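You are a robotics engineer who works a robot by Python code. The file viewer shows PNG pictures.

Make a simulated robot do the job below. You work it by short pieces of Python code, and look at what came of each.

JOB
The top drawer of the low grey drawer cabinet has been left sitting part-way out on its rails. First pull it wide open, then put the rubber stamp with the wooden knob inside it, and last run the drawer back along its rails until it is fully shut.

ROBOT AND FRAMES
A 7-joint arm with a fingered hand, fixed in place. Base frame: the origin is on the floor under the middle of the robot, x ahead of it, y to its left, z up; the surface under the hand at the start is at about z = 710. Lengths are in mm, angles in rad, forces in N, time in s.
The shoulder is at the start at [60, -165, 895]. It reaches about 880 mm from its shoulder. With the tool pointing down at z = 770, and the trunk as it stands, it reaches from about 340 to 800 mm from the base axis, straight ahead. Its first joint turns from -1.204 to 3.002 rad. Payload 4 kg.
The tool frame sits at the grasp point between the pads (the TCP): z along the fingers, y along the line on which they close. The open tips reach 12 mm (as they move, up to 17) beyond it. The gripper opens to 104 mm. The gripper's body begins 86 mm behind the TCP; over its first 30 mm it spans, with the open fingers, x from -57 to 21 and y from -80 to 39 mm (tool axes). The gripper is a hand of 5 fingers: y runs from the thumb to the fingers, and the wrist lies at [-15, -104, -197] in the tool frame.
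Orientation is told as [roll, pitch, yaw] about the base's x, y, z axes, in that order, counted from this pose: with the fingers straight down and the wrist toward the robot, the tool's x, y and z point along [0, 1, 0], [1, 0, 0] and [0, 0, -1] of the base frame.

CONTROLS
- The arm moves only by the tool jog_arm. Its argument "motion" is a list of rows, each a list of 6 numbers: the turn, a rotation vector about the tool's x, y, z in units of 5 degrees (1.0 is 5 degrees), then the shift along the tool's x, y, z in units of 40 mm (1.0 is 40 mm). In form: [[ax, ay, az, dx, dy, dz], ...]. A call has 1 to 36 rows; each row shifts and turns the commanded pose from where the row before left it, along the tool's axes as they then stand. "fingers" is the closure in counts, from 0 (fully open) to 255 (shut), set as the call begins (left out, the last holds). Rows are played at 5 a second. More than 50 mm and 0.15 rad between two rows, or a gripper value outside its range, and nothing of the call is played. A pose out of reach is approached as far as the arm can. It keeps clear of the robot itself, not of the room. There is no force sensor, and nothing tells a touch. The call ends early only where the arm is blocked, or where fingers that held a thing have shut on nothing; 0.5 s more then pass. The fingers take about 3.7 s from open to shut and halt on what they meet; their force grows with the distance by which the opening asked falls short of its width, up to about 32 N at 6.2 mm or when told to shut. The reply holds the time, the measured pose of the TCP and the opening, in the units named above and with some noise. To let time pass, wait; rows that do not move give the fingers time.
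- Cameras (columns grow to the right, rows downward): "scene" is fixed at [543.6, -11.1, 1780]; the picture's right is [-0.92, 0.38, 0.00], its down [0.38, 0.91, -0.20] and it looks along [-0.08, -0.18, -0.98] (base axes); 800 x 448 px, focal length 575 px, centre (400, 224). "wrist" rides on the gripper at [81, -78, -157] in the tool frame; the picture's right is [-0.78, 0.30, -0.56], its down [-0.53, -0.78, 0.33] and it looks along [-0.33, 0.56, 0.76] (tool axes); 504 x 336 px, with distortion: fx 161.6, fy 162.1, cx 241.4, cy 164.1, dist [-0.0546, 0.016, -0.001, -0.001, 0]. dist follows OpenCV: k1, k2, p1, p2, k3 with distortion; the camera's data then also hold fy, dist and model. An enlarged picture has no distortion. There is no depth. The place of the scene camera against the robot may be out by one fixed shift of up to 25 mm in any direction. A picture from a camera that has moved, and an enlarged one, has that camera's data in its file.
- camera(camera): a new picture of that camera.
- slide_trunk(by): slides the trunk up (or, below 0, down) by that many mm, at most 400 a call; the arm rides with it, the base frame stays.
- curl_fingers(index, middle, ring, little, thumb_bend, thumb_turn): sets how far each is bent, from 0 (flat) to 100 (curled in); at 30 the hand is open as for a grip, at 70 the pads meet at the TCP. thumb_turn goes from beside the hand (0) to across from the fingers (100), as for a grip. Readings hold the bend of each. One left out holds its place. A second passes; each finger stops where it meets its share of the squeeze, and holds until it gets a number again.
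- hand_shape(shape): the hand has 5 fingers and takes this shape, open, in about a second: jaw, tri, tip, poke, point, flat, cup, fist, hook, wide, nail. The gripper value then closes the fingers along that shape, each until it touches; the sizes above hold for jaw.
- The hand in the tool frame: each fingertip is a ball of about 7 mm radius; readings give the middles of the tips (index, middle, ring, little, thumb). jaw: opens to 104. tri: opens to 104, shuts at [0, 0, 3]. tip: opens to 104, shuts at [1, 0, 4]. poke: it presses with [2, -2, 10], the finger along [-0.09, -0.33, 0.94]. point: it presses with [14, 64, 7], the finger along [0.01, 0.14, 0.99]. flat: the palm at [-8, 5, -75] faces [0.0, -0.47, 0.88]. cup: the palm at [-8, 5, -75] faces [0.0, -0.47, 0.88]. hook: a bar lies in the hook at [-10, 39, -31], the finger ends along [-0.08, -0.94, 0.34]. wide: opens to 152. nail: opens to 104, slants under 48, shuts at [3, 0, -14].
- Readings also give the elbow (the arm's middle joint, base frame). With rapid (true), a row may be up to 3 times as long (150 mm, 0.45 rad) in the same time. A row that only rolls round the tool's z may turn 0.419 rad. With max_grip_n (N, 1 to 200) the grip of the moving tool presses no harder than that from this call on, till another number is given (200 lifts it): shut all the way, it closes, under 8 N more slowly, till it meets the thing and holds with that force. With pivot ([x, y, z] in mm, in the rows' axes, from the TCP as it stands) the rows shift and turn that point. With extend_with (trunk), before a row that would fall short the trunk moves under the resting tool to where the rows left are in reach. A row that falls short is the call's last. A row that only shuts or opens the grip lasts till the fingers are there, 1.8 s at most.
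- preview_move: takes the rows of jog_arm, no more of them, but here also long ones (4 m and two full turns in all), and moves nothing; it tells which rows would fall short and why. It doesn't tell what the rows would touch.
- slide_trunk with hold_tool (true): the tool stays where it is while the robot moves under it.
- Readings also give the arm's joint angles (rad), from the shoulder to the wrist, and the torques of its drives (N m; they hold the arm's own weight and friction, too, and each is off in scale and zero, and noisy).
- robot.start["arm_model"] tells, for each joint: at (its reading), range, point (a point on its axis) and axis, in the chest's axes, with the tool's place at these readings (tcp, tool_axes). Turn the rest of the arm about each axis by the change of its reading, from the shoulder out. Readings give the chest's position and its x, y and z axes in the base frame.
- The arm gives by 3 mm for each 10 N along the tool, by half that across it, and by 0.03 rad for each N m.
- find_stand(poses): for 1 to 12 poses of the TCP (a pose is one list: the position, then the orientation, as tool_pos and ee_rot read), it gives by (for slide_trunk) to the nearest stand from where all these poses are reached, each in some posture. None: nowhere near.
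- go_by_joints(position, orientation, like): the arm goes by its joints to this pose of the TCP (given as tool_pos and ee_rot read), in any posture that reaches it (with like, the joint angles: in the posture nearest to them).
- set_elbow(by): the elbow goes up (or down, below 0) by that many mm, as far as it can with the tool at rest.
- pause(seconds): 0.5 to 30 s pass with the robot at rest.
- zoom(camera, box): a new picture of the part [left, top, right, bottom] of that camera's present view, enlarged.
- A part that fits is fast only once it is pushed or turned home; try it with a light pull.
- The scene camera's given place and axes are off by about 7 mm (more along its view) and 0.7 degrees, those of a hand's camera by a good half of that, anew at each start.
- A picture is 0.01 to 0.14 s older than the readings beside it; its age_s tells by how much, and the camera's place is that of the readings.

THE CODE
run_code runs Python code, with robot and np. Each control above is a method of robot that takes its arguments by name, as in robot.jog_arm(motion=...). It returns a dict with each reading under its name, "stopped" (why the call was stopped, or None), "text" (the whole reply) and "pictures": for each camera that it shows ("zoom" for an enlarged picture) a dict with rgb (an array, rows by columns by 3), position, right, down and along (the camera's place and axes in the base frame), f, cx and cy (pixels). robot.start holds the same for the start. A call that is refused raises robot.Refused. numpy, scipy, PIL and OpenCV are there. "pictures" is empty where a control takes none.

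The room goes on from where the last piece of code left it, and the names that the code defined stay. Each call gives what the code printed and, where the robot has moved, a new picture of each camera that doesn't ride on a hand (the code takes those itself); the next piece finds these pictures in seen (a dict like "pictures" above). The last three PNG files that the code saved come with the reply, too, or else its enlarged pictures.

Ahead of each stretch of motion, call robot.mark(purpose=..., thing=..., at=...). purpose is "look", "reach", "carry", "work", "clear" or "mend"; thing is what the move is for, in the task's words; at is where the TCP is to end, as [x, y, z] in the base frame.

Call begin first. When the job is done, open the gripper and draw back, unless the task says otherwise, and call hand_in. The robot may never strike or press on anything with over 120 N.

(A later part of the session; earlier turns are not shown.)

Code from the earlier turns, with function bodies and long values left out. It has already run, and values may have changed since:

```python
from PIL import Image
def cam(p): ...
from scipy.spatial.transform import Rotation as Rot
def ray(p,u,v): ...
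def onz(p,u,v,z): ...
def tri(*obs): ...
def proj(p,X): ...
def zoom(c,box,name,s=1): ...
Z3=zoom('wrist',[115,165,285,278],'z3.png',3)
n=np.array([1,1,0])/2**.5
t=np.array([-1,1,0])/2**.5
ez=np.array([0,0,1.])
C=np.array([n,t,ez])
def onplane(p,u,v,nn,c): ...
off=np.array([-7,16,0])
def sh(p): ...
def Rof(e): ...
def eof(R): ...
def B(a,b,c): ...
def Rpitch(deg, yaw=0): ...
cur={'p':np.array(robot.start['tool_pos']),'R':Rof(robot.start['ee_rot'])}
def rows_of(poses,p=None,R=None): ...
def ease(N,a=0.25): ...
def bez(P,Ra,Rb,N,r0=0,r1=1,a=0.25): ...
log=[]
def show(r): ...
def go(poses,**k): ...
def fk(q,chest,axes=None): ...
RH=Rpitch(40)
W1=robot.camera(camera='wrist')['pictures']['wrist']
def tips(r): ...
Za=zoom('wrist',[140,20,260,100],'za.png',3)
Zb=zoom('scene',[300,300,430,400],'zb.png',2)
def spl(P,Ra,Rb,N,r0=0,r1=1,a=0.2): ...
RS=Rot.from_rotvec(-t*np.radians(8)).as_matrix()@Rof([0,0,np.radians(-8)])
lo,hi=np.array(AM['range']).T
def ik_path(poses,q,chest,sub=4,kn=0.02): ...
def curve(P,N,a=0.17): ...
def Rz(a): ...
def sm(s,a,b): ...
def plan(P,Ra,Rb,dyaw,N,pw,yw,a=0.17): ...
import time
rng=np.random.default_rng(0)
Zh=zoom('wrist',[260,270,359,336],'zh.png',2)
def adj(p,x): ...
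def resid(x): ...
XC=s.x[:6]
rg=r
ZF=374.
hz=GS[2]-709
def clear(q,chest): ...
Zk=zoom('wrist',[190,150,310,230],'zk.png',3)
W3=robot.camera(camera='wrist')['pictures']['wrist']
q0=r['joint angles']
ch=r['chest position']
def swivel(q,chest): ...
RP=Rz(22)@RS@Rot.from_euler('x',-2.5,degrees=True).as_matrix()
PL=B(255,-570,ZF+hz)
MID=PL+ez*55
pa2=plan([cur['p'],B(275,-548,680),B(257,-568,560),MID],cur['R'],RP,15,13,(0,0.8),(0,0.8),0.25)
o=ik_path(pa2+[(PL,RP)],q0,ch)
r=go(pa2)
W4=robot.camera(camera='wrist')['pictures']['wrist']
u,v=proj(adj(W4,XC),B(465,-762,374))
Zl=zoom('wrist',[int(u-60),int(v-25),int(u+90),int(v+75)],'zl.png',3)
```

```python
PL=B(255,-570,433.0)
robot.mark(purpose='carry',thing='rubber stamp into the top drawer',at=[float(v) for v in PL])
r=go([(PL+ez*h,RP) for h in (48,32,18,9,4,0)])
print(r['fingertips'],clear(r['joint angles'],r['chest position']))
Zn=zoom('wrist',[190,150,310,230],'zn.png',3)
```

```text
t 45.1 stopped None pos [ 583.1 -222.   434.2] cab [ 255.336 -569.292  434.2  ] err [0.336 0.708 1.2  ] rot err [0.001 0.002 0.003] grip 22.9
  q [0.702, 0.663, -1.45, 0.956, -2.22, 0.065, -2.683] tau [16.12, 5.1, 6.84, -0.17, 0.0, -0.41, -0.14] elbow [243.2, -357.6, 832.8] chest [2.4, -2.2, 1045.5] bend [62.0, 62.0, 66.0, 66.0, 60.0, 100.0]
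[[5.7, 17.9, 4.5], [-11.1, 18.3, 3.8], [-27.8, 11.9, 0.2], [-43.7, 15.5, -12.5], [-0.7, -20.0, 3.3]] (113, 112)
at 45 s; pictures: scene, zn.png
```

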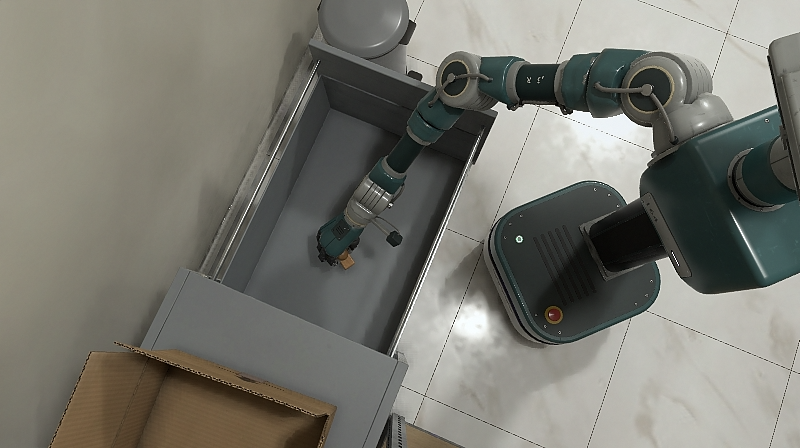

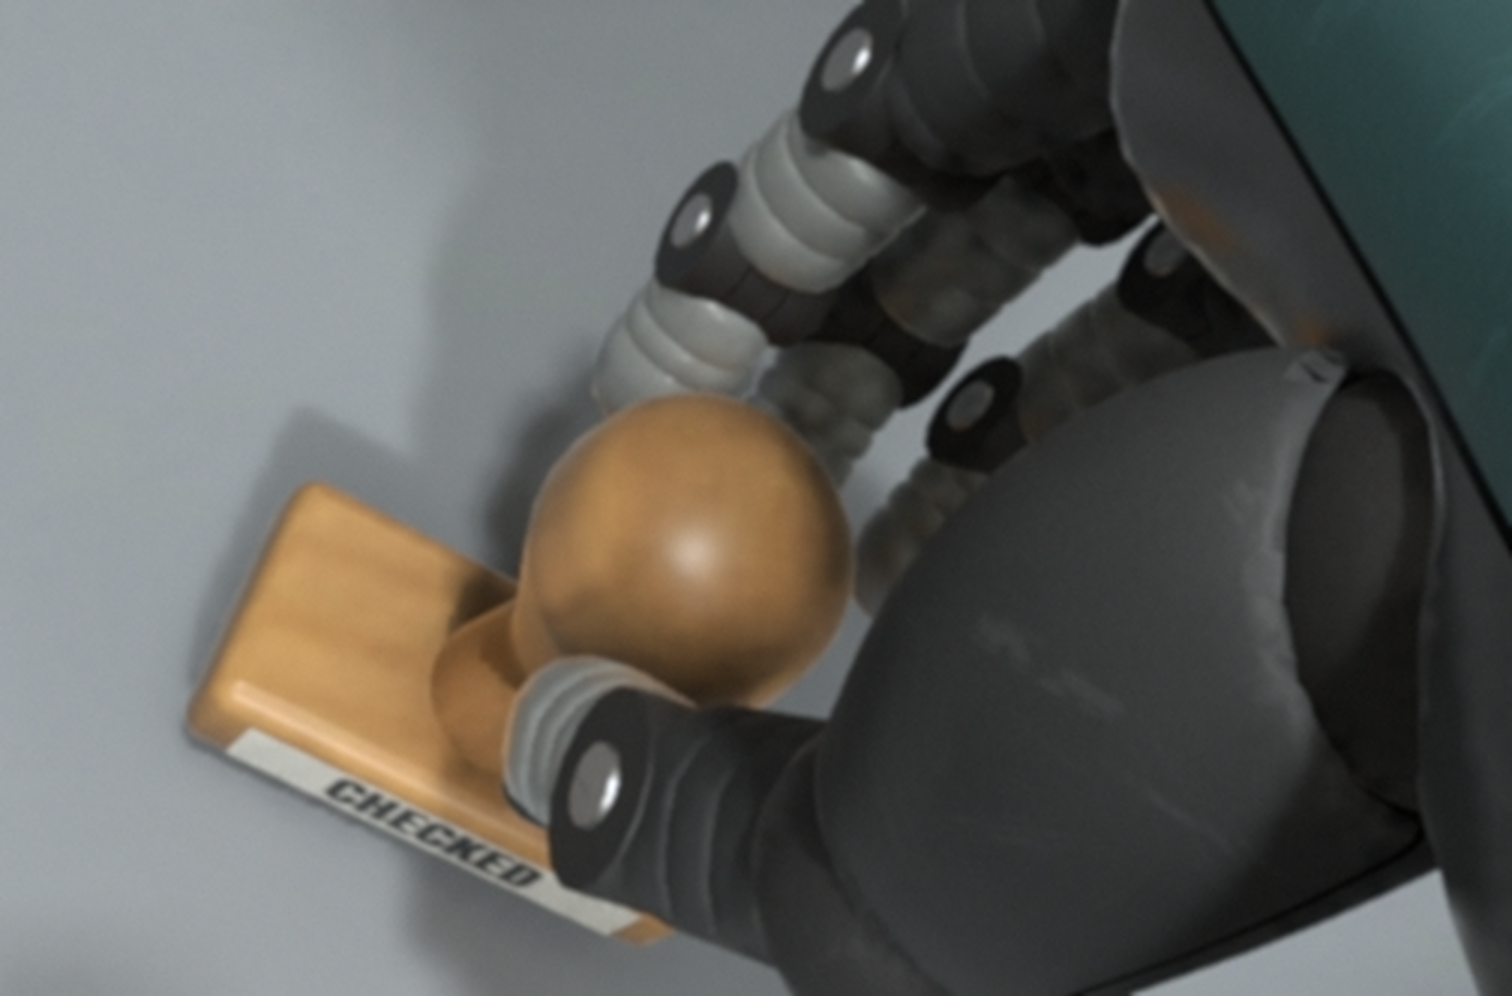

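```python
robot.mark(purpose='clear',thing='rubber stamp in the top drawer',at=[float(v) for v in PL])
r=go([(cur['p'],cur['R'])],fingers=125)
Zo=zoom('wrist',[190,150,310,230],'zo.png',2)
print('label',[C@onplane(adj(W1,XC),u/3,v/3,n,340.6) for u,v in[(672,443),(640,490),(750,565)]])
q0=r['joint angles'];ch=r['chest position']
HP=np.array([[-15,-104,-197,55],[81,-78,-157,28],[0,-34,3,9],[0,-52,-30,12],[0,-45,-80,20],[6,34,4,8],[6,52,-30,10],[-15,-50,-125,40]],float)
def hclear(p,R):
    X=(HP[:,:3]@R.T+p)@C.T
    return float((np.linalg.norm(np.maximum(0,np.maximum(np.array([-116,-782,360])-X,X-np.array([-98,-360,686]))),axis=1)-HP[:,3]).min())
PP=B(-158,-562,632)
res=[];t0=time.time()
while time.time()-t0<30:
    pw=(rng.uniform(0.12,0.5),rng.uniform(0.8,1.0));yw=(rng.uniform(0.12,0.6),rng.uniform(0.75,1.0))
    W=[cur['p'],B(246,-570,490),B(160,-570,640),B(0,-568,748),B(-115,-565,758),B(-178,-563,700),PP]
    pa=plan(W,cur['R'],RH,31,26,pw,yw);o=ik_path(pa,q0,ch,sub=2,kn=0.04);Q=np.array([a for a,b in o]);dQ=np.abs(np.diff(Q,axis=0))
    viol=np.maximum(0,np.maximum(lo+0.08-Q,Q-hi+0.08)).max()
    res.append((dQ.sum()+10*dQ.max()+50*viol,dQ.sum(),dQ.max(),viol,pw,yw,pa,o))
res.sort(key=lambda a:a[0])
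ext=[(B(v,-562,632),RH) for v in (-50,50,150,250,330,412)]
for a in res[:4]: print(np.round(a[:4],2),np.round(a[4],2),np.round(a[5],2),robot.preview_move(motion=rows_of(a[6]+ext))['text'].split('\n')[0][:160])
pa=res[0][6]
for (p,R),(q,el) in zip(pa+ext,ik_path(pa+ext,q0,ch)): print(C@p,q,C@el,clear(q,ch),round(hclear(p,R)))
```

```text
t 46.7 stopped None pos [ 583.1 -222.   434.3] cab [ 255.336 -569.292  434.3  ] err [0.336 0.708 1.3  ] rot err [0.001 0.002 0.003] grip 51.5
  q [0.702, 0.665, -1.452, 0.956, -2.22, 0.065, -2.681] tau [15.92, 5.68, 6.54, -0.17, 0.0, -0.38, -0.2] elbow [243.2, -357.6, 832.8] chest [2.4, -2.2, 1045.5] bend [50.0, 50.0, 50.0, 50.0, 51.0, 100.0]
label [array([ 340.6  , -532.221,  610.867]), array([ 340.6  , -532.782,  578.918]), array([ 340.6  , -615.466,  576.924])]
[9.47 7.73 0.17 0.  ] [0.13 0.86] [0.13 0.93] every row is in reach
[9.95 8.15 0.18 0.  ] [0.14 0.91] [0.21 0.88] every row is in reach
[9.99 8.19 0.18 0.  ] [0.15 0.91] [0.23 0.86] every row is in reach
[10.11  8.34  0.18  0.  ] [0.17 0.87] [0.19 0.91] every row is in reach
[ 254.072 -569.999  440.753] [ 0.7    0.678 -1.435  0.98  -2.241  0.082 -2.668] [ -87.087 -427.018  835.135] (113, 115) 169
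[ 252.317 -569.997  454.551] [ 0.681  0.714 -1.373  1.052 -2.292  0.132 -2.649] [ -99.886 -428.524  838.205] (111, 120) 167
[ 249.248 -569.996  474.321] [ 0.666  0.764 -1.319  1.146 -2.342  0.19  -2.618] [-115.657 -431.592  844.815] (112, 128) 164
[ 243.468 -570.005  499.773] [ 0.66   0.828 -1.281  1.258 -2.378  0.25  -2.582] [-134.066 -436.319  856.188] (118, 139) 158
[ 233.12  -570.027  529.74 ] [ 0.657  0.91  -1.252  1.381 -2.401  0.297 -2.546] [-156.353 -441.022  872.072] (126, 152) 148
[ 219.55  -570.052  558.398] [ 0.649  0.997 -1.232  1.49  -2.417  0.298 -2.526] [-180.274 -443.349  889.641] (134, 164) 134
[ 203.263 -570.066  585.606] [ 0.637  1.087 -1.217  1.586 -2.425  0.273 -2.514] [-204.393 -443.389  909.105] (141, 174) 121
[ 184.688 -570.057  611.309] [ 0.621  1.181 -1.205  1.668 -2.428  0.221 -2.509] [-228.174 -441.006  930.497] (146, 185) 108
[ 164.171 -570.014  635.494] [ 0.6    1.278 -1.197  1.736 -2.429  0.144 -2.508] [-250.851 -436.24   953.743] (147, 196) 97
[ 141.971 -569.921  658.143] [ 0.572  1.375 -1.191  1.786 -2.431  0.042 -2.508] [-271.562 -429.285  978.4  ] (144, 206) 89
[ 118.209 -569.766  679.148] [ 0.522  1.469 -1.172  1.82  -2.428 -0.081 -2.515] [-289.524 -420.533 1003.552] (141, 216) 86
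[  92.981 -569.532  698.366] [ 0.479  1.56  -1.173  1.835 -2.406 -0.228 -2.54 ] [-303.273 -411.587 1029.462] (143, 224) 88
[  66.404 -569.203  715.667] [ 0.45   1.642 -1.2    1.831 -2.397 -0.39  -2.555] [-312.891 -402.913 1053.699] (150, 232) 88
[  38.615 -568.768  730.944] [ 0.424  1.71  -1.236  1.808 -2.396 -0.561 -2.564] [-319.047 -395.132 1074.198] (159, 243) 77
[   9.768 -568.212  744.111] [ 0.402  1.762 -1.28   1.767 -2.4   -0.735 -2.57 ] [-322.561 -388.951 1089.864] (173, 257) 60
[ -20.    -567.529  755.023] [ 0.382  1.796 -1.327  1.709 -2.406 -0.908 -2.575] [-324.282 -384.815 1100.2  ] (191, 274) 51
[ -50.795 -566.737  762.472] [ 0.363  1.81  -1.377  1.633 -2.411 -1.078 -2.58 ] [-324.773 -383.208 1104.388] (211, 293) 48
[ -82.393 -565.882  764.291] [ 0.344  1.8   -1.43   1.535 -2.413 -1.245 -2.588] [-324.235 -384.704 1100.861] (232, 312) 43
[-113.479 -565.04   758.509] [ 0.321  1.76  -1.484  1.413 -2.409 -1.406 -2.598] [-322.493 -389.379 1087.988] (251, 330) 40
[-142.041 -564.282  744.921] [ 0.293  1.69  -1.533  1.266 -2.396 -1.555 -2.608] [-319.102 -395.978 1065.485] (268, 345) 47
[-165.87  -563.575  724.191] [ 0.259  1.595 -1.57   1.098 -2.374 -1.688 -2.612] [-313.518 -402.171 1033.904] (282, 350) 58
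[-178.635 -562.916  695.665] [ 0.228  1.488 -1.584  0.936 -2.366 -1.765 -2.605] [-305.927 -405.239  998.494] (284, 341) 42
[-175.173 -562.493  669.97 ] [ 0.216  1.401 -1.577  0.833 -2.371 -1.785 -2.599] [-298.005 -405.509  970.122] (270, 323) 27
[-167.722 -562.242  651.416] [ 0.212  1.344 -1.568  0.778 -2.375 -1.781 -2.597] [-291.761 -404.76   951.681] (257, 308) 19
[-161.577 -562.085  638.941] [ 0.211  1.305 -1.559  0.74  -2.381 -1.776 -2.595] [-286.967 -403.866  939.201] (248, 297) 13
[-158. -562.  632.] [ 0.21   1.282 -1.552  0.718 -2.385 -1.774 -2.592] [-284.103 -403.135  932.079] (242, 291) 9
[ -50. -562.  632.] [ 0.362  1.342 -1.507  1.07  -2.476 -1.437 -2.65 ] [-280.897 -415.315  955.502] (152, 245) -12
[  50. -562.  632.] [ 0.478  1.286 -1.458  1.223 -2.52  -1.174 -2.652] [-263.155 -424.759  944.656] (52, 196) -24
[ 150. -562.  632.] [ 0.589  1.16  -1.426  1.267 -2.551 -0.953 -2.637] [-227.653 -436.285  918.908] (22, 175) -25
[ 250. -562.  632.] [ 0.701  0.98  -1.42   1.209 -2.577 -0.787 -2.61 ] [-171.399 -446.678  890.005] (89, 172) 75
[ 330. -562.  632.] [ 0.792  0.803 -1.437  1.084 -2.595 -0.706 -2.576] [-110.964 -449.955  871.462] (132, 170) 155
[ 412. -562.  632.] [ 0.886  0.584 -1.478  0.855 -2.613 -0.686 -2.517] [ -33.694 -442.356  860.465] (176, 164) 237
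at 47 s; pictures: scene, zo.png
```

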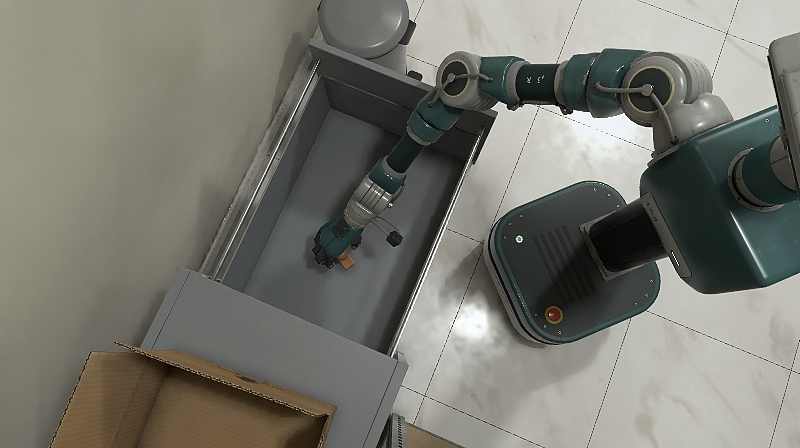

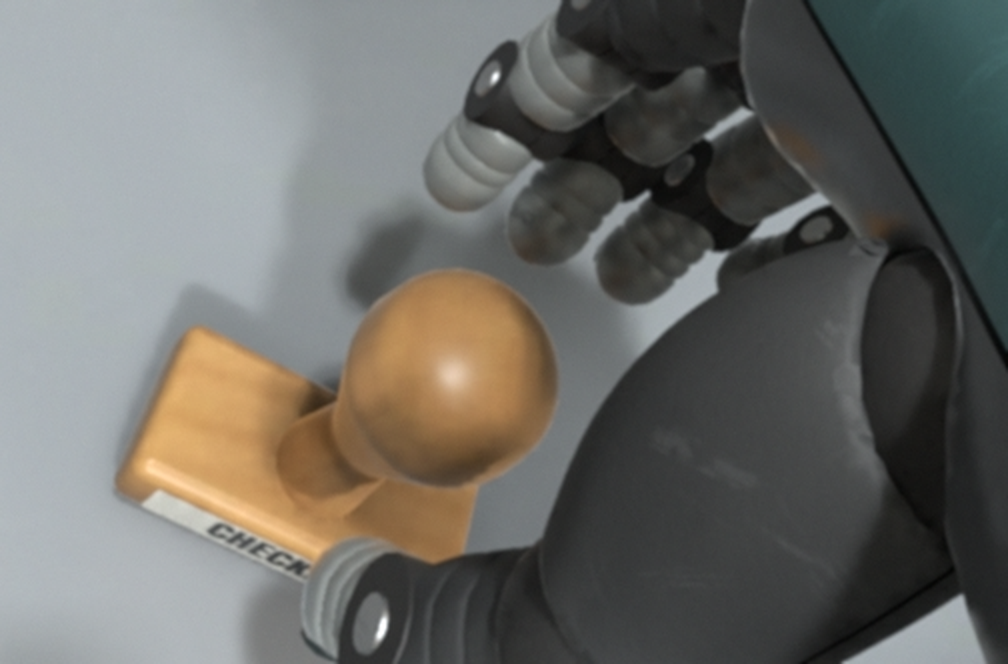

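```python
PP=B(-162,-561,628)
W=[cur['p'],B(248,-570,490),B(160,-570,642),B(0,-568,750),B(-115,-565,760),B(-180,-563,700),PP]
pa=plan(W,cur['R'],RH,31,26,(0.13,0.86),(0.13,0.93))
pv=robot.preview_move(motion=rows_of(pa+[(B(v,-561,628),RH) for v in (-50,100,250,395)]))['text'];print(pv);assert pv.startswith('every')
robot.mark(purpose='reach',thing='front of the top drawer',at=[float(v) for v in PP])
r=go(pa)
print(C@tips(r).T)
W5=robot.camera(camera='wrist')['pictures']['wrist']
Image.fromarray(W5['rgb']).resize((1008,672),Image.LANCZOS).save('w5.png')
Zp=zoom('scene',[170,20,530,400],'zp.png',2)
a=adj(W1,XC)
for nn in (410,421,430): print(nn,C@onplane(a,341/3,848/3,n,nn),C@onplane(a,473/3,888/3,n,nn))
print(C@(onz(Zb,1080/2,453/2,360)+off),C@(onz(Zb,1093/2,540/2,709)+off),C@(onz(Zb,1090/2,458/2,0)+off))
```

```text
every row is in reach
fingertips at the last pose, as now bent (base frame): [[688.0, -96.0, 651.0], [700.0, -108.0, 651.0], [710.0, -122.0, 655.0], [715.0, -138.0, 664.0], [661.0, -132.0, 600.0]]
t 52.8 stopped None pos [ 281.3 -510.5  629.2] cab [-162.069 -559.887  629.2  ] err [-0.069  1.113  1.2  ] rot err [ 0.002 -0.001 -0.004] grip 51.6
  q [0.237, 1.293, -1.621, 0.738, -2.351, -1.782, -2.618] tau [4.05, 16.65, 2.27, -4.16, 0.86, -0.51, -0.16] elbow [84.0, -488.2, 935.3] chest [1.0, -5.3, 1043.5] bend [50.0, 50.0, 50.0, 50.0, 51.0, 100.0]
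[[-138.094 -137.131 -141.273 -148.257 -182.421]
 [-554.189 -570.992 -587.979 -602.66  -560.395]
 [ 651.803  651.458  654.985  664.15   600.464]]
410 [ 410.    -515.062  204.87 ] [ 410.    -623.394  203.995]
421 [ 421.    -516.104  191.19 ] [ 421.    -627.966  190.286]
430 [ 430.    -516.957  179.997] [ 430.    -631.707  179.07 ]
[ 410.766 -374.267  360.   ] [ 418.816 -365.678  709.   ] [ 418.07  -370.084    0.   ]
at 53 s; pictures: scene, w5.png, zp.png
```

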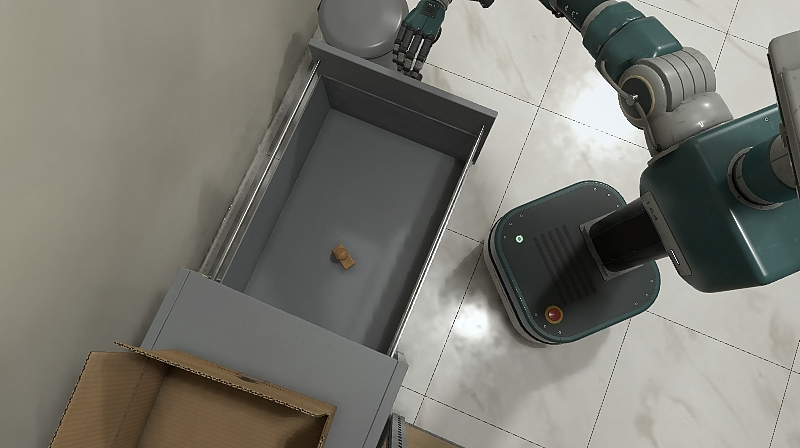

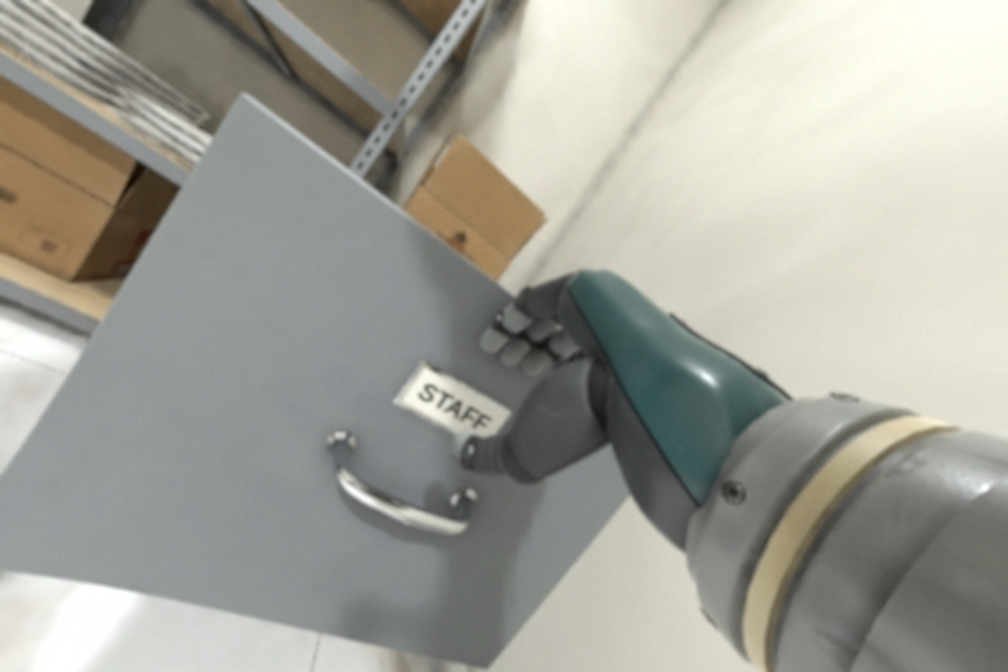

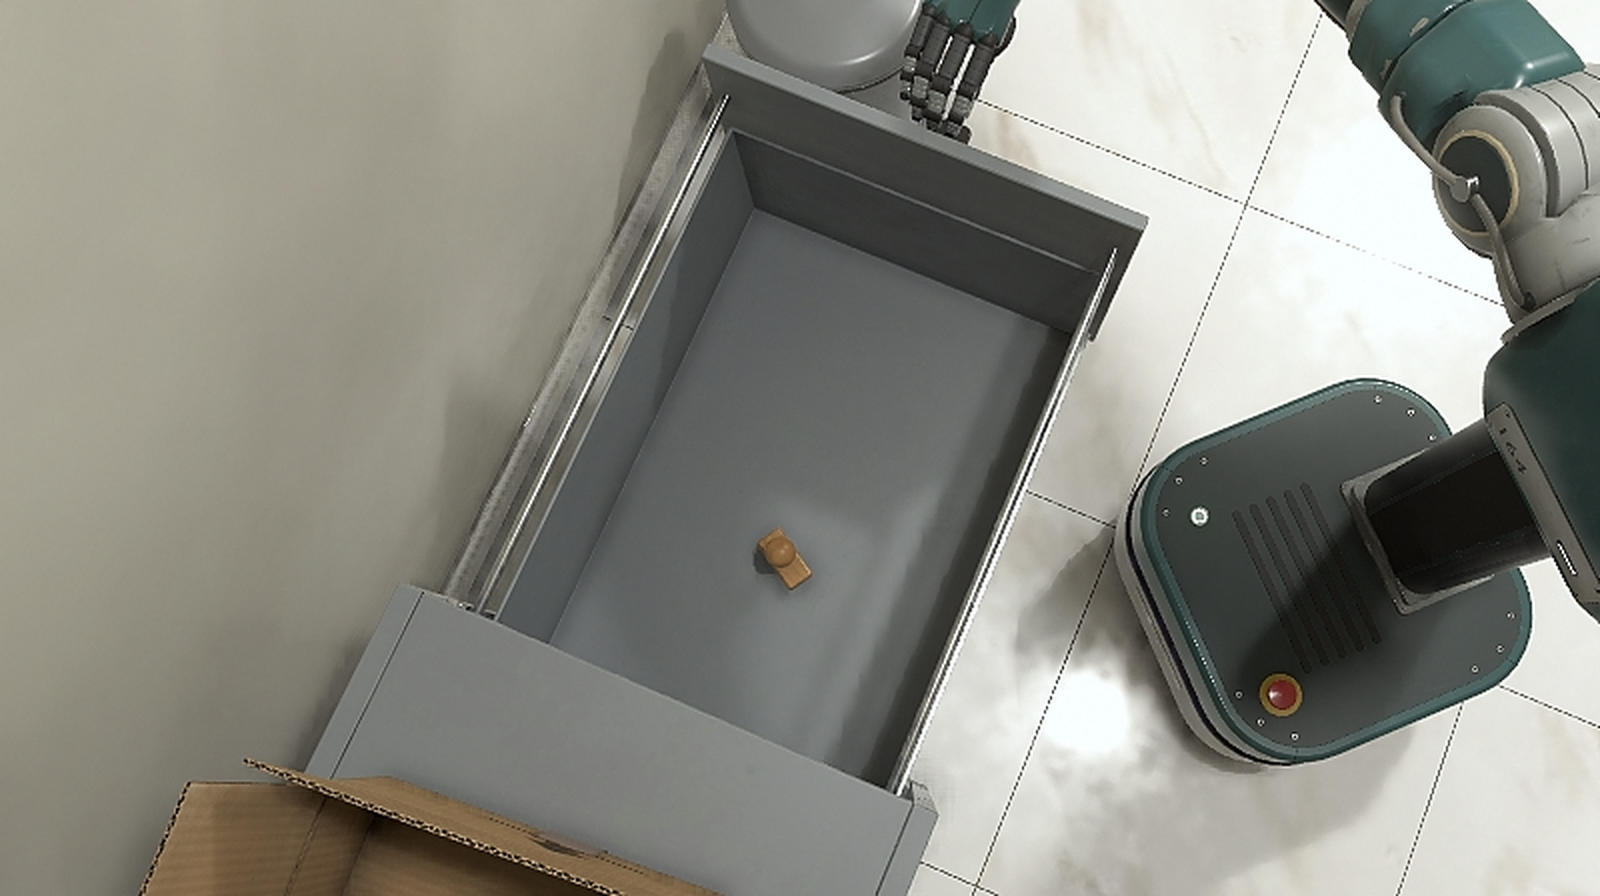

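```python
steps=np.array([7,9,11,16,22]+[29]*13+[26,22,17,13,9,5],float);steps*=(372+162)/steps.sum()
p0=cur['p'].copy();dp=n+0.003*t
robot.mark(purpose='work',thing='push the top drawer fully shut',at=[float(v) for v in p0+dp*551])
r=go([(p0+dp*s,RH) for s in np.cumsum(steps)])
print(C@tips(r).T)
W6=robot.camera(camera='wrist')['pictures']['wrist']
Image.fromarray(W6['rgb']).resize((1512,1008),Image.LANCZOS).save('w6.png')
Zq=zoom('scene',[300,300,430,400],'zq.png',2)
```

```text
t 58.8 stopped None pos [ 656.8 -133.   628.6] cab [ 370.383 -558.473  628.6  ] err [-1.617  0.925  0.6  ] rot err [ 0.002 -0.001 -0.004] grip 53.4
  q [0.873, 0.71, -1.543, 1.007, -2.489, -0.698, -2.623] tau [17.41, 4.38, 8.18, -0.39, 0.59, -0.52, -0.16] elbow [266.2, -371.0, 871.7] chest [3.2, -2.1, 1043.1] bend [49.0, 50.0, 50.0, 50.0, 50.0, 100.0]
[[ 396.268  395.32   391.178  384.195  350.031]
 [-552.382 -569.578 -586.565 -601.246 -558.981]
 [ 652.865  650.858  654.385  663.55   599.864]]
at 59 s; pictures: scene, w6.png, zq.png
```

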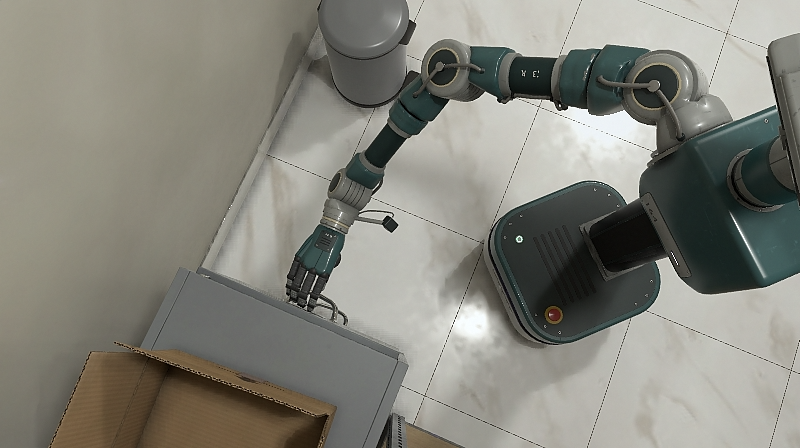

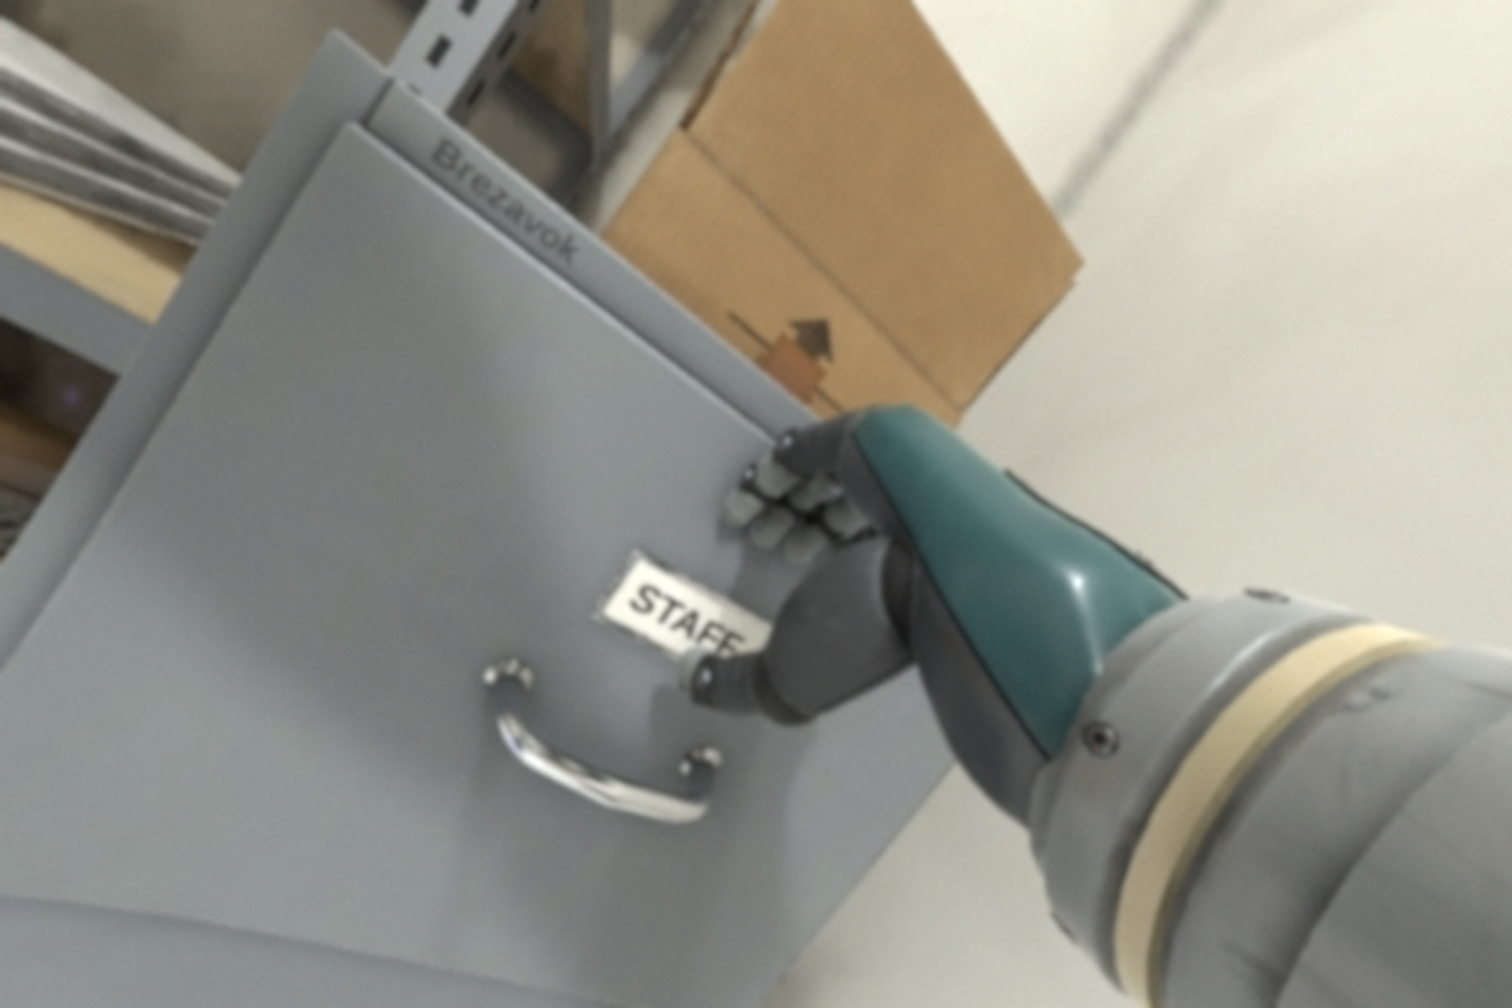

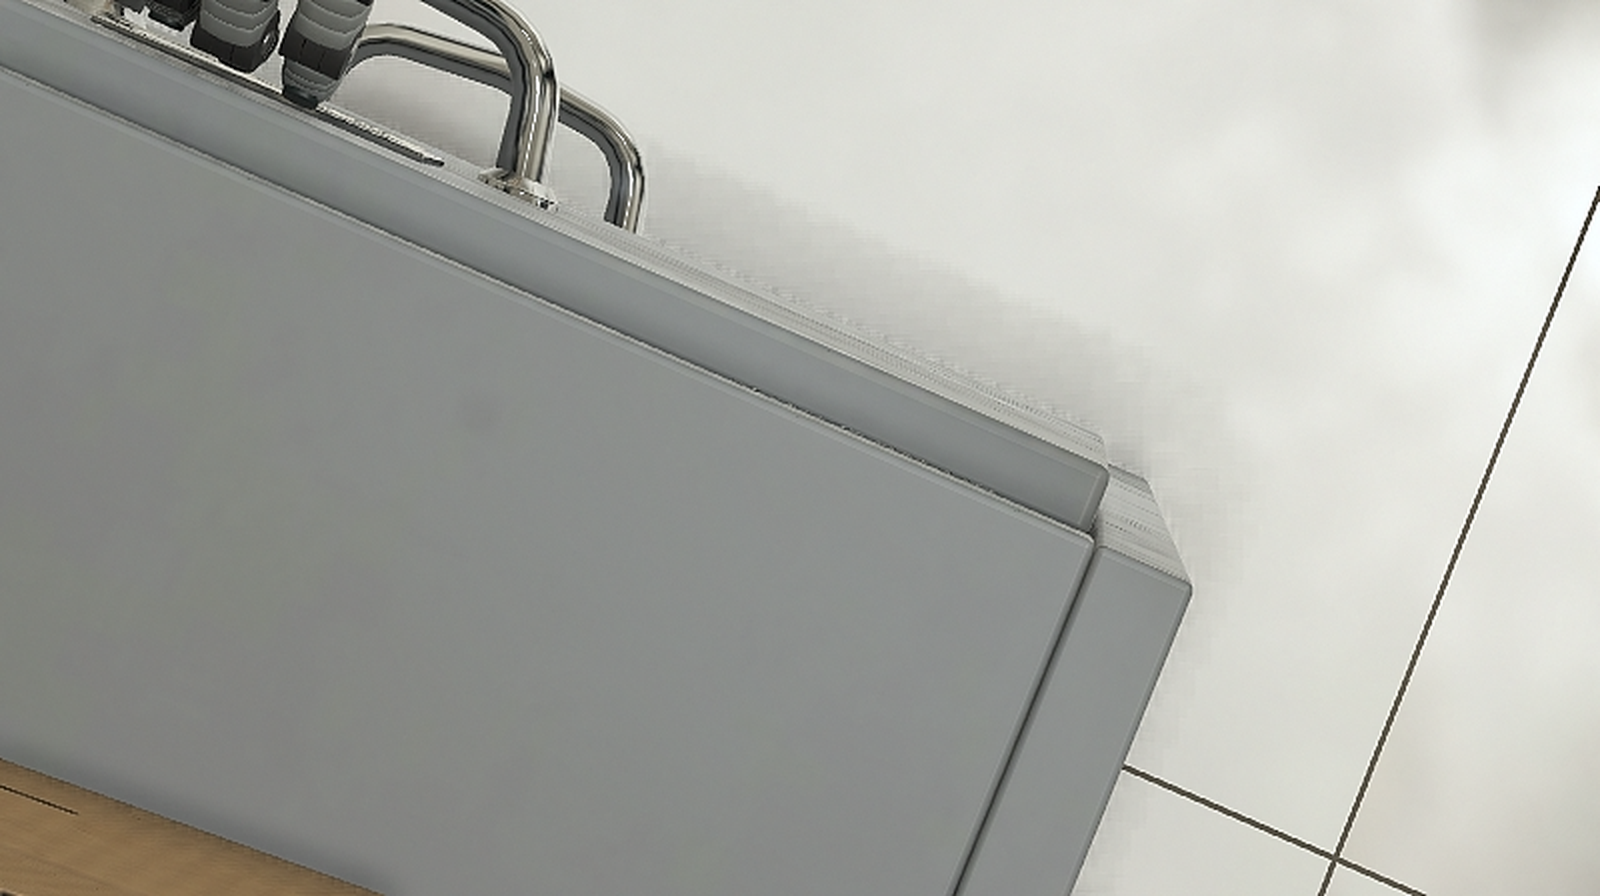

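```python
gap=(C@onz(Zq,1093/2,540/2,709))[0]-(C@onz(Zq,1108/2,467/2,685))[0];print('proud',gap)
p0=cur['p'].copy()
robot.mark(purpose='work',thing='push the top drawer fully shut',at=[float(v) for v in p0+n*18])
r=go([(p0+n*s,RH) for s in (5,10,14,18)])
print(C@tips(r).T)
W7=robot.camera(camera='wrist')['pictures']['wrist']
Image.fromarray(W7['rgb']).resize((1512,1008),Image.LANCZOS).save('w7.png')
Zr=zoom('scene',[300,300,430,400],'zr.png',2)
```

```text
proud 14.018191188717822
t 60.8 stopped None pos [ 670.2 -120.8  628.1] cab [ 388.484 -559.321  628.1  ] err [-1.516  0.077  0.1  ] rot err [ 0.002 -0.001 -0.004] grip 53.2
  q [0.89, 0.663, -1.546, 0.963, -2.494, -0.688, -2.611] tau [19.45, 3.2, 8.11, -0.27, 0.54, -0.61, -0.11] elbow [280.4, -359.6, 867.5] chest [3.1, -2.1, 1043.1] bend [50.0, 50.0, 50.0, 50.0, 50.0, 100.0]
[[ 412.678  413.835  409.28   402.297  368.133]
 [-553.224 -570.129 -587.414 -602.094 -559.829]
 [ 650.651  652.099  653.885  663.05   599.364]]
at 61 s; pictures: scene, w7.png, zr.png
```

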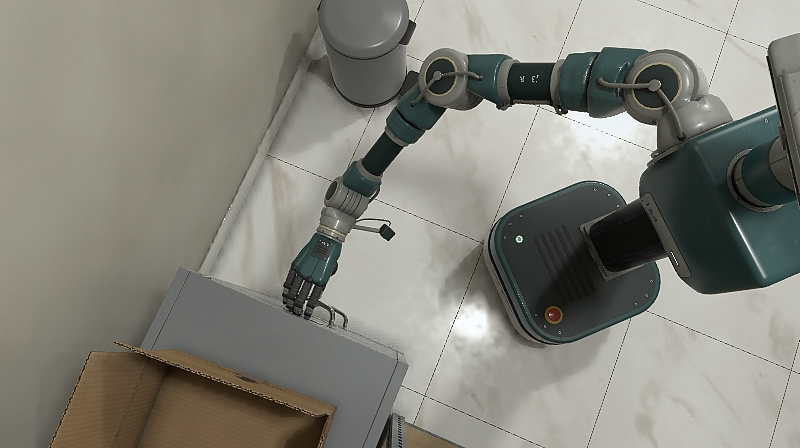

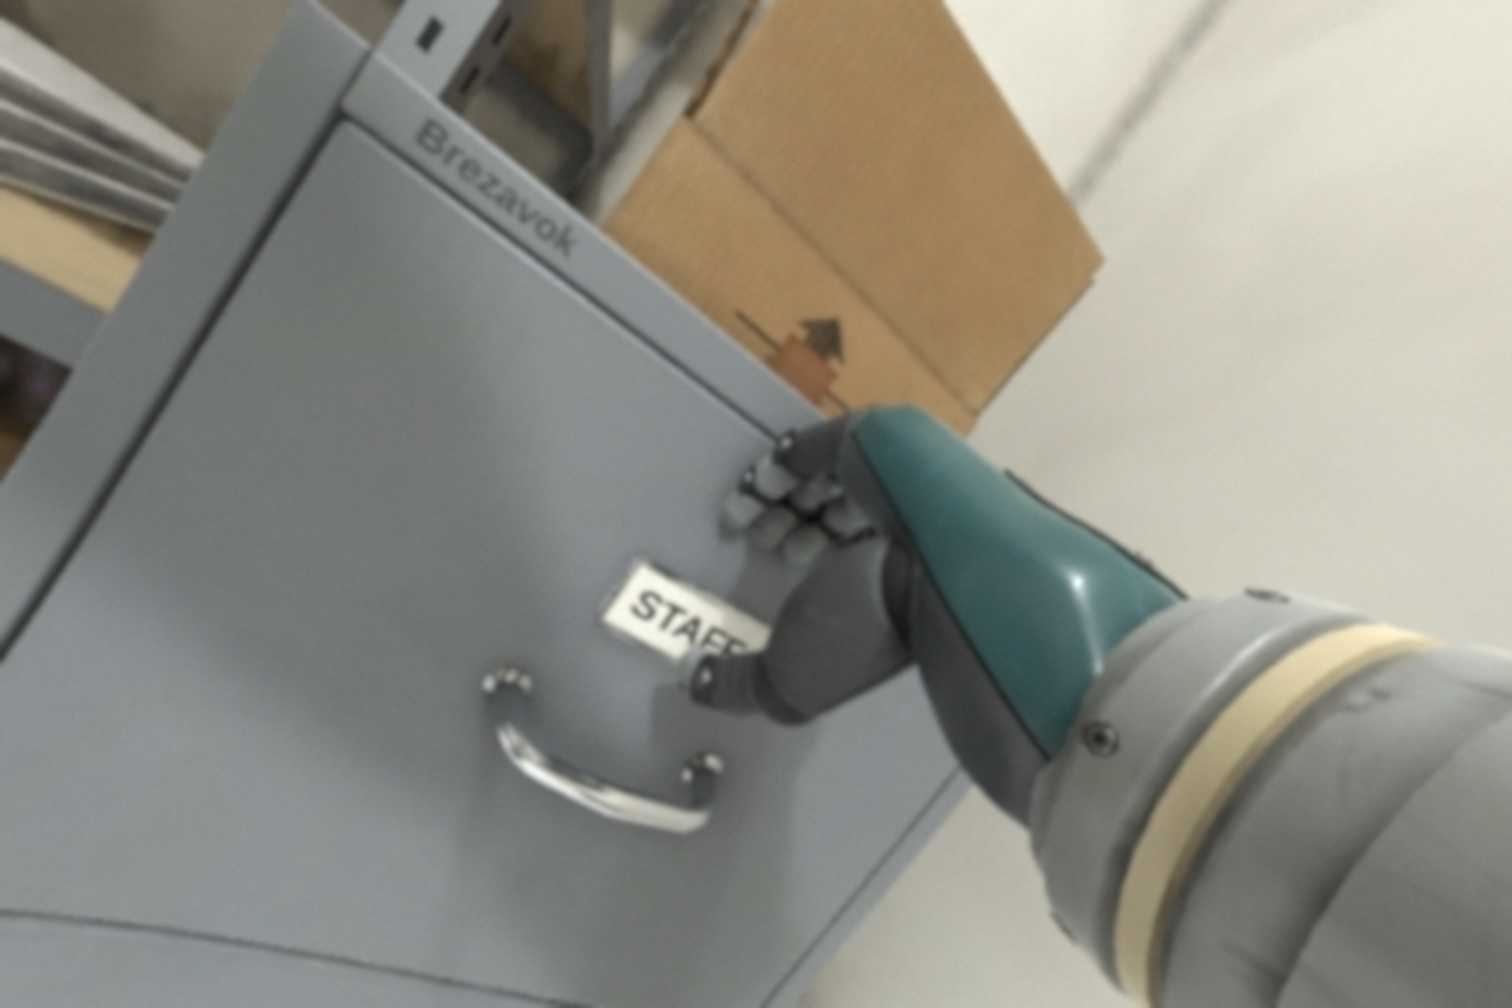

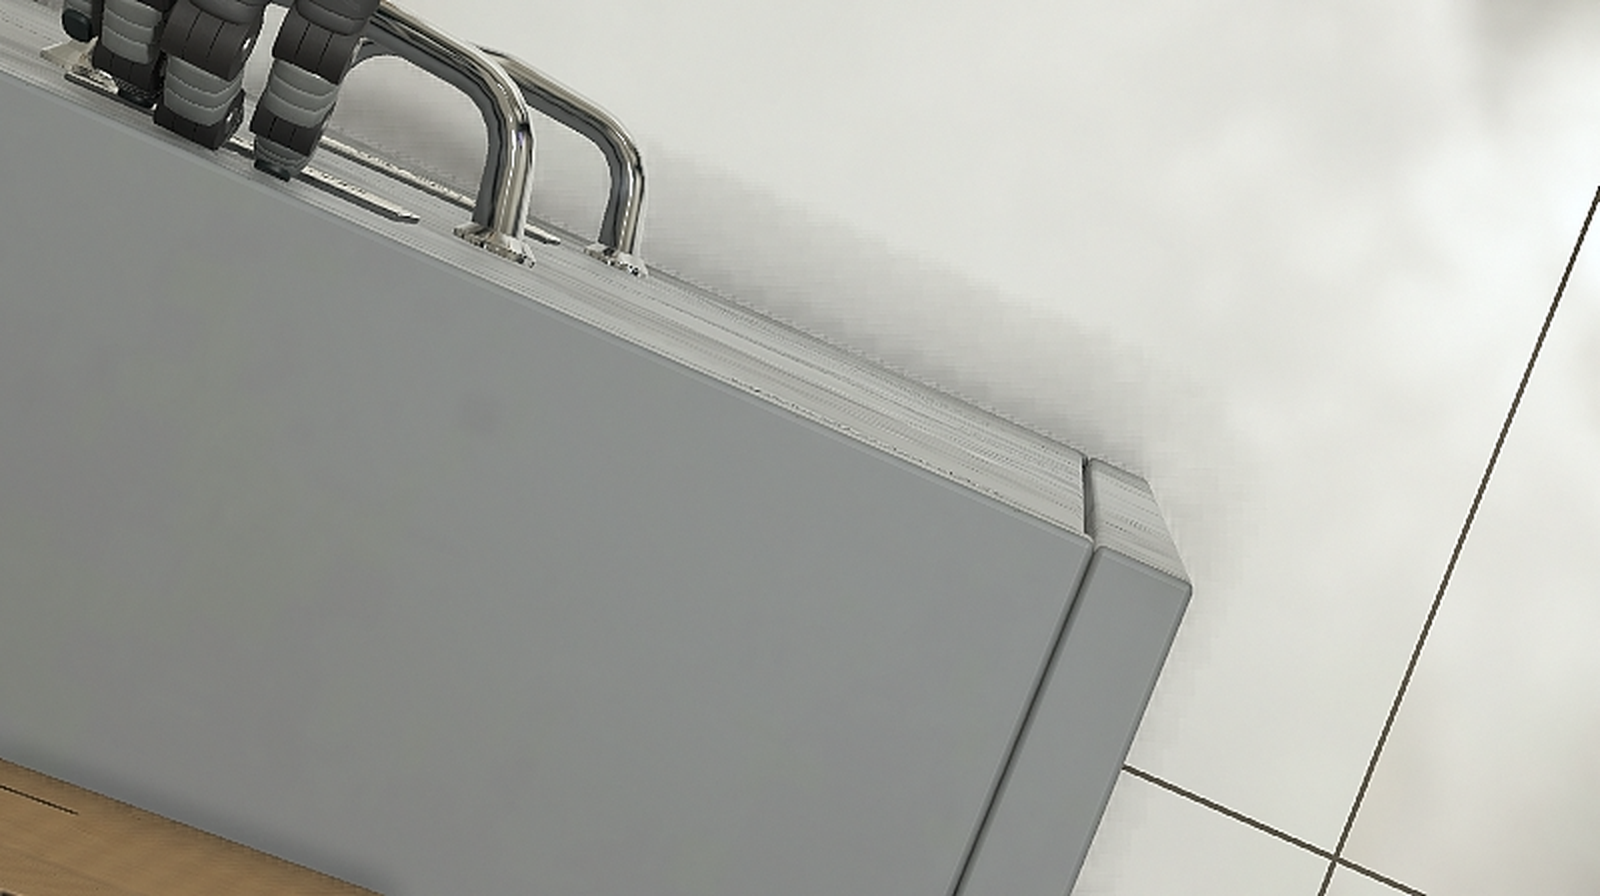

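```python
print('feet n: top',C@onz(Zr,495/2,249/2,530),'lower',C@onz(Zr,616/2,264/2,203),'before',C@onz(Zq,519/2,193/2,530))
Zs=zoom('scene',[385,345,425,370],'zs.png',1)
Zt=zoom('wrist',[95,10,155,60],'zt.png',2)
```

```text
feet n: top [ 410.292 -538.161  530.   ] lower [ 409.315 -540.839  203.   ] before [ 396.021 -538.161  530.   ]
at 61 s; pictures: zs.png, zt.png
```

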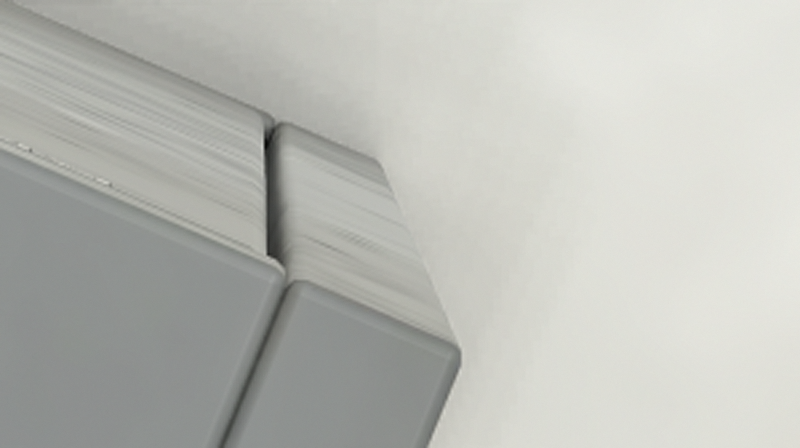

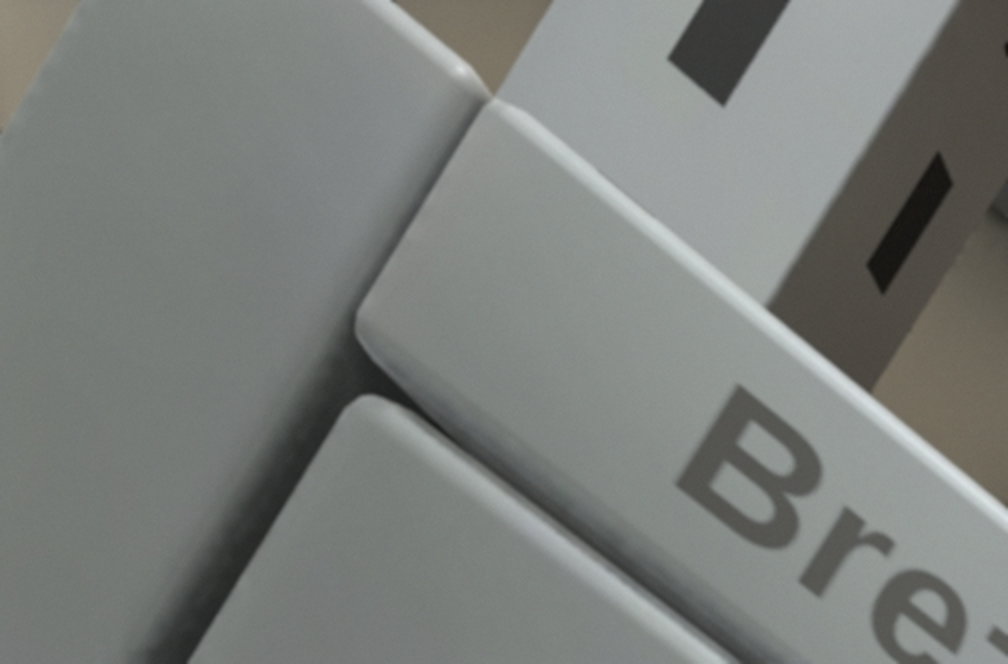

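```python
END=cur['p']-n*140+ez*70
robot.mark(purpose='clear',thing='top drawer',at=[float(v) for v in END])
r=go(bez([cur['p'],cur['p']-n*80,END],RH,RH,8),fingers=0)
Zu=zoom('scene',[300,300,430,400],'zu.png',2)
W8=robot.camera(camera='wrist')['pictures']['wrist']
Image.fromarray(W8['rgb']).resize((1008,672),Image.LANCZOS).save('w8.png')
```

```text
t 62.8 stopped None pos [ 572.1 -217.3  698.1] cab [ 250.881 -558.19   698.1  ] err [0.881 1.208 0.1  ] rot err [ 0.     0.001 -0.002] grip 99.4
  q [0.843, 1.133, -1.508, 1.461, -2.48, -0.665, -2.639] tau [14.19, 6.96, 9.04, -0.25, 0.44, -0.59, -0.13] elbow [181.9, -464.9, 940.4] chest [1.4, -2.6, 1044.3] bend [31.0, 30.0, 30.0, 30.0, 32.0, 97.0]
at 63 s; pictures: scene, zu.png, w8.png
```

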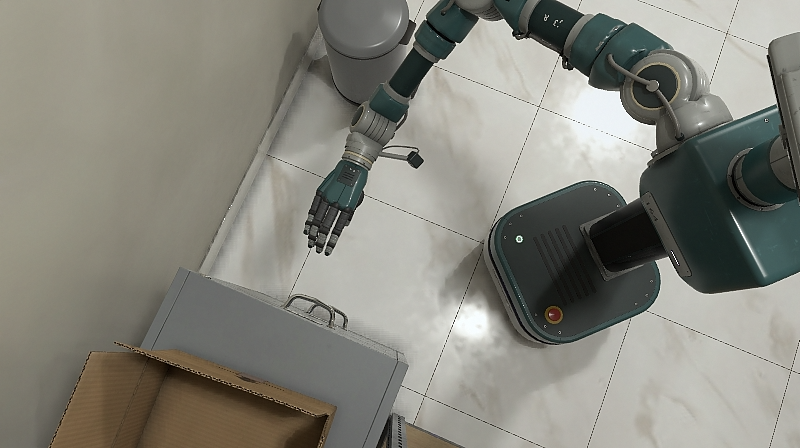

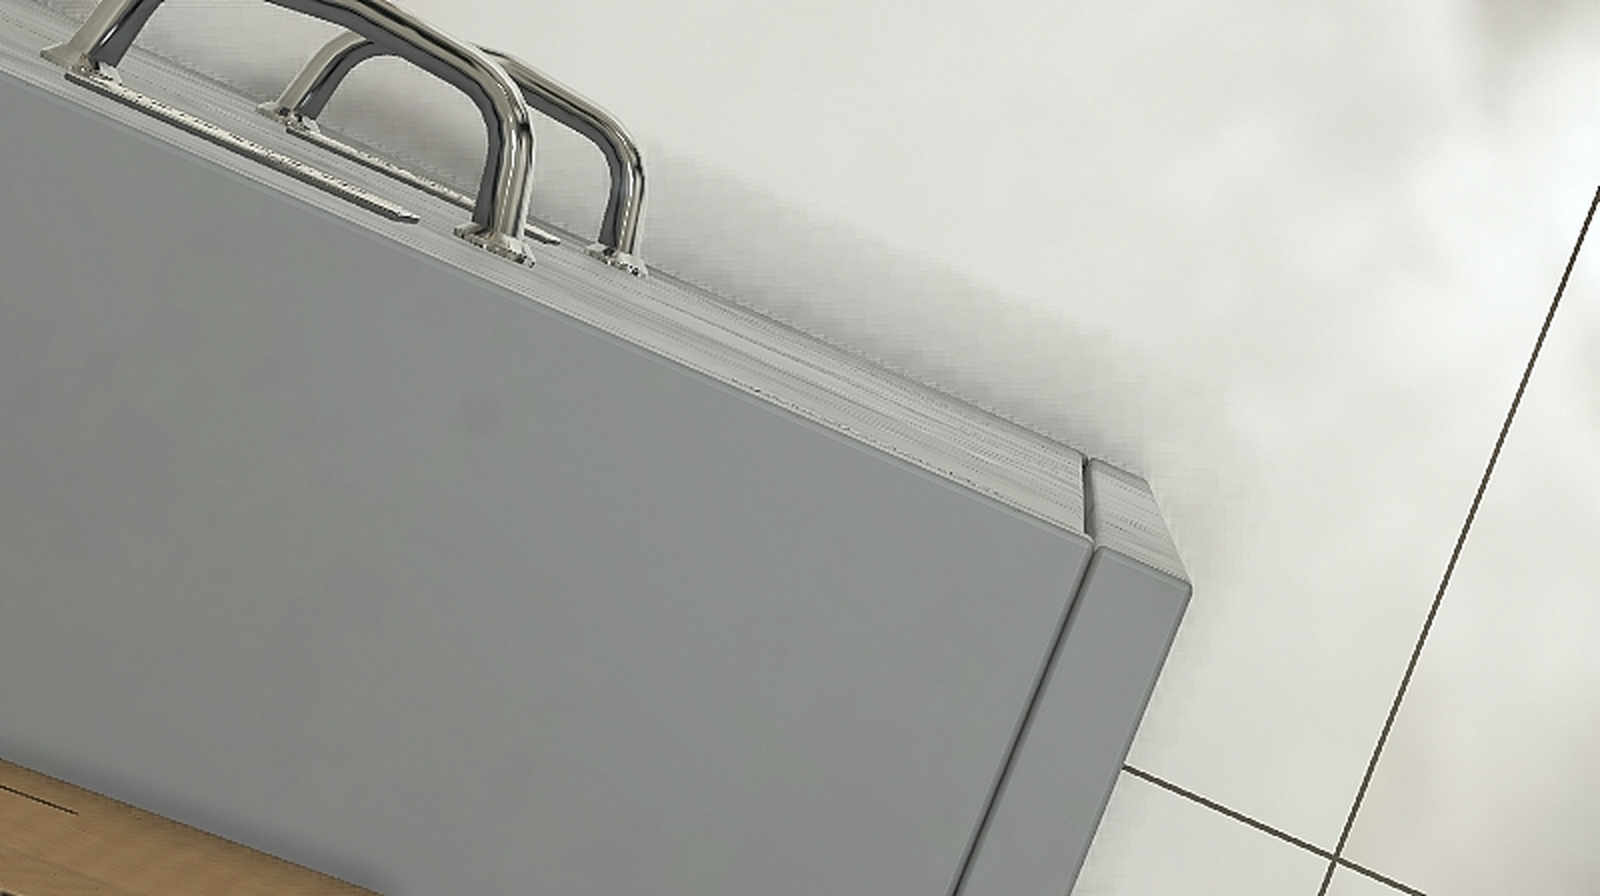

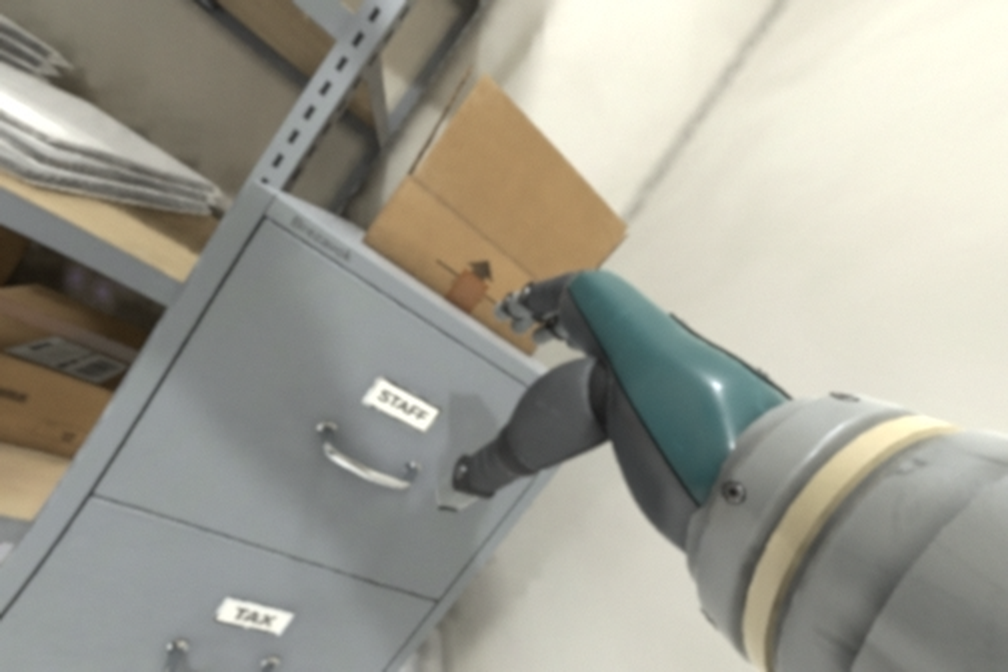

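Request:
hand_in()

```text
Handed in.
```

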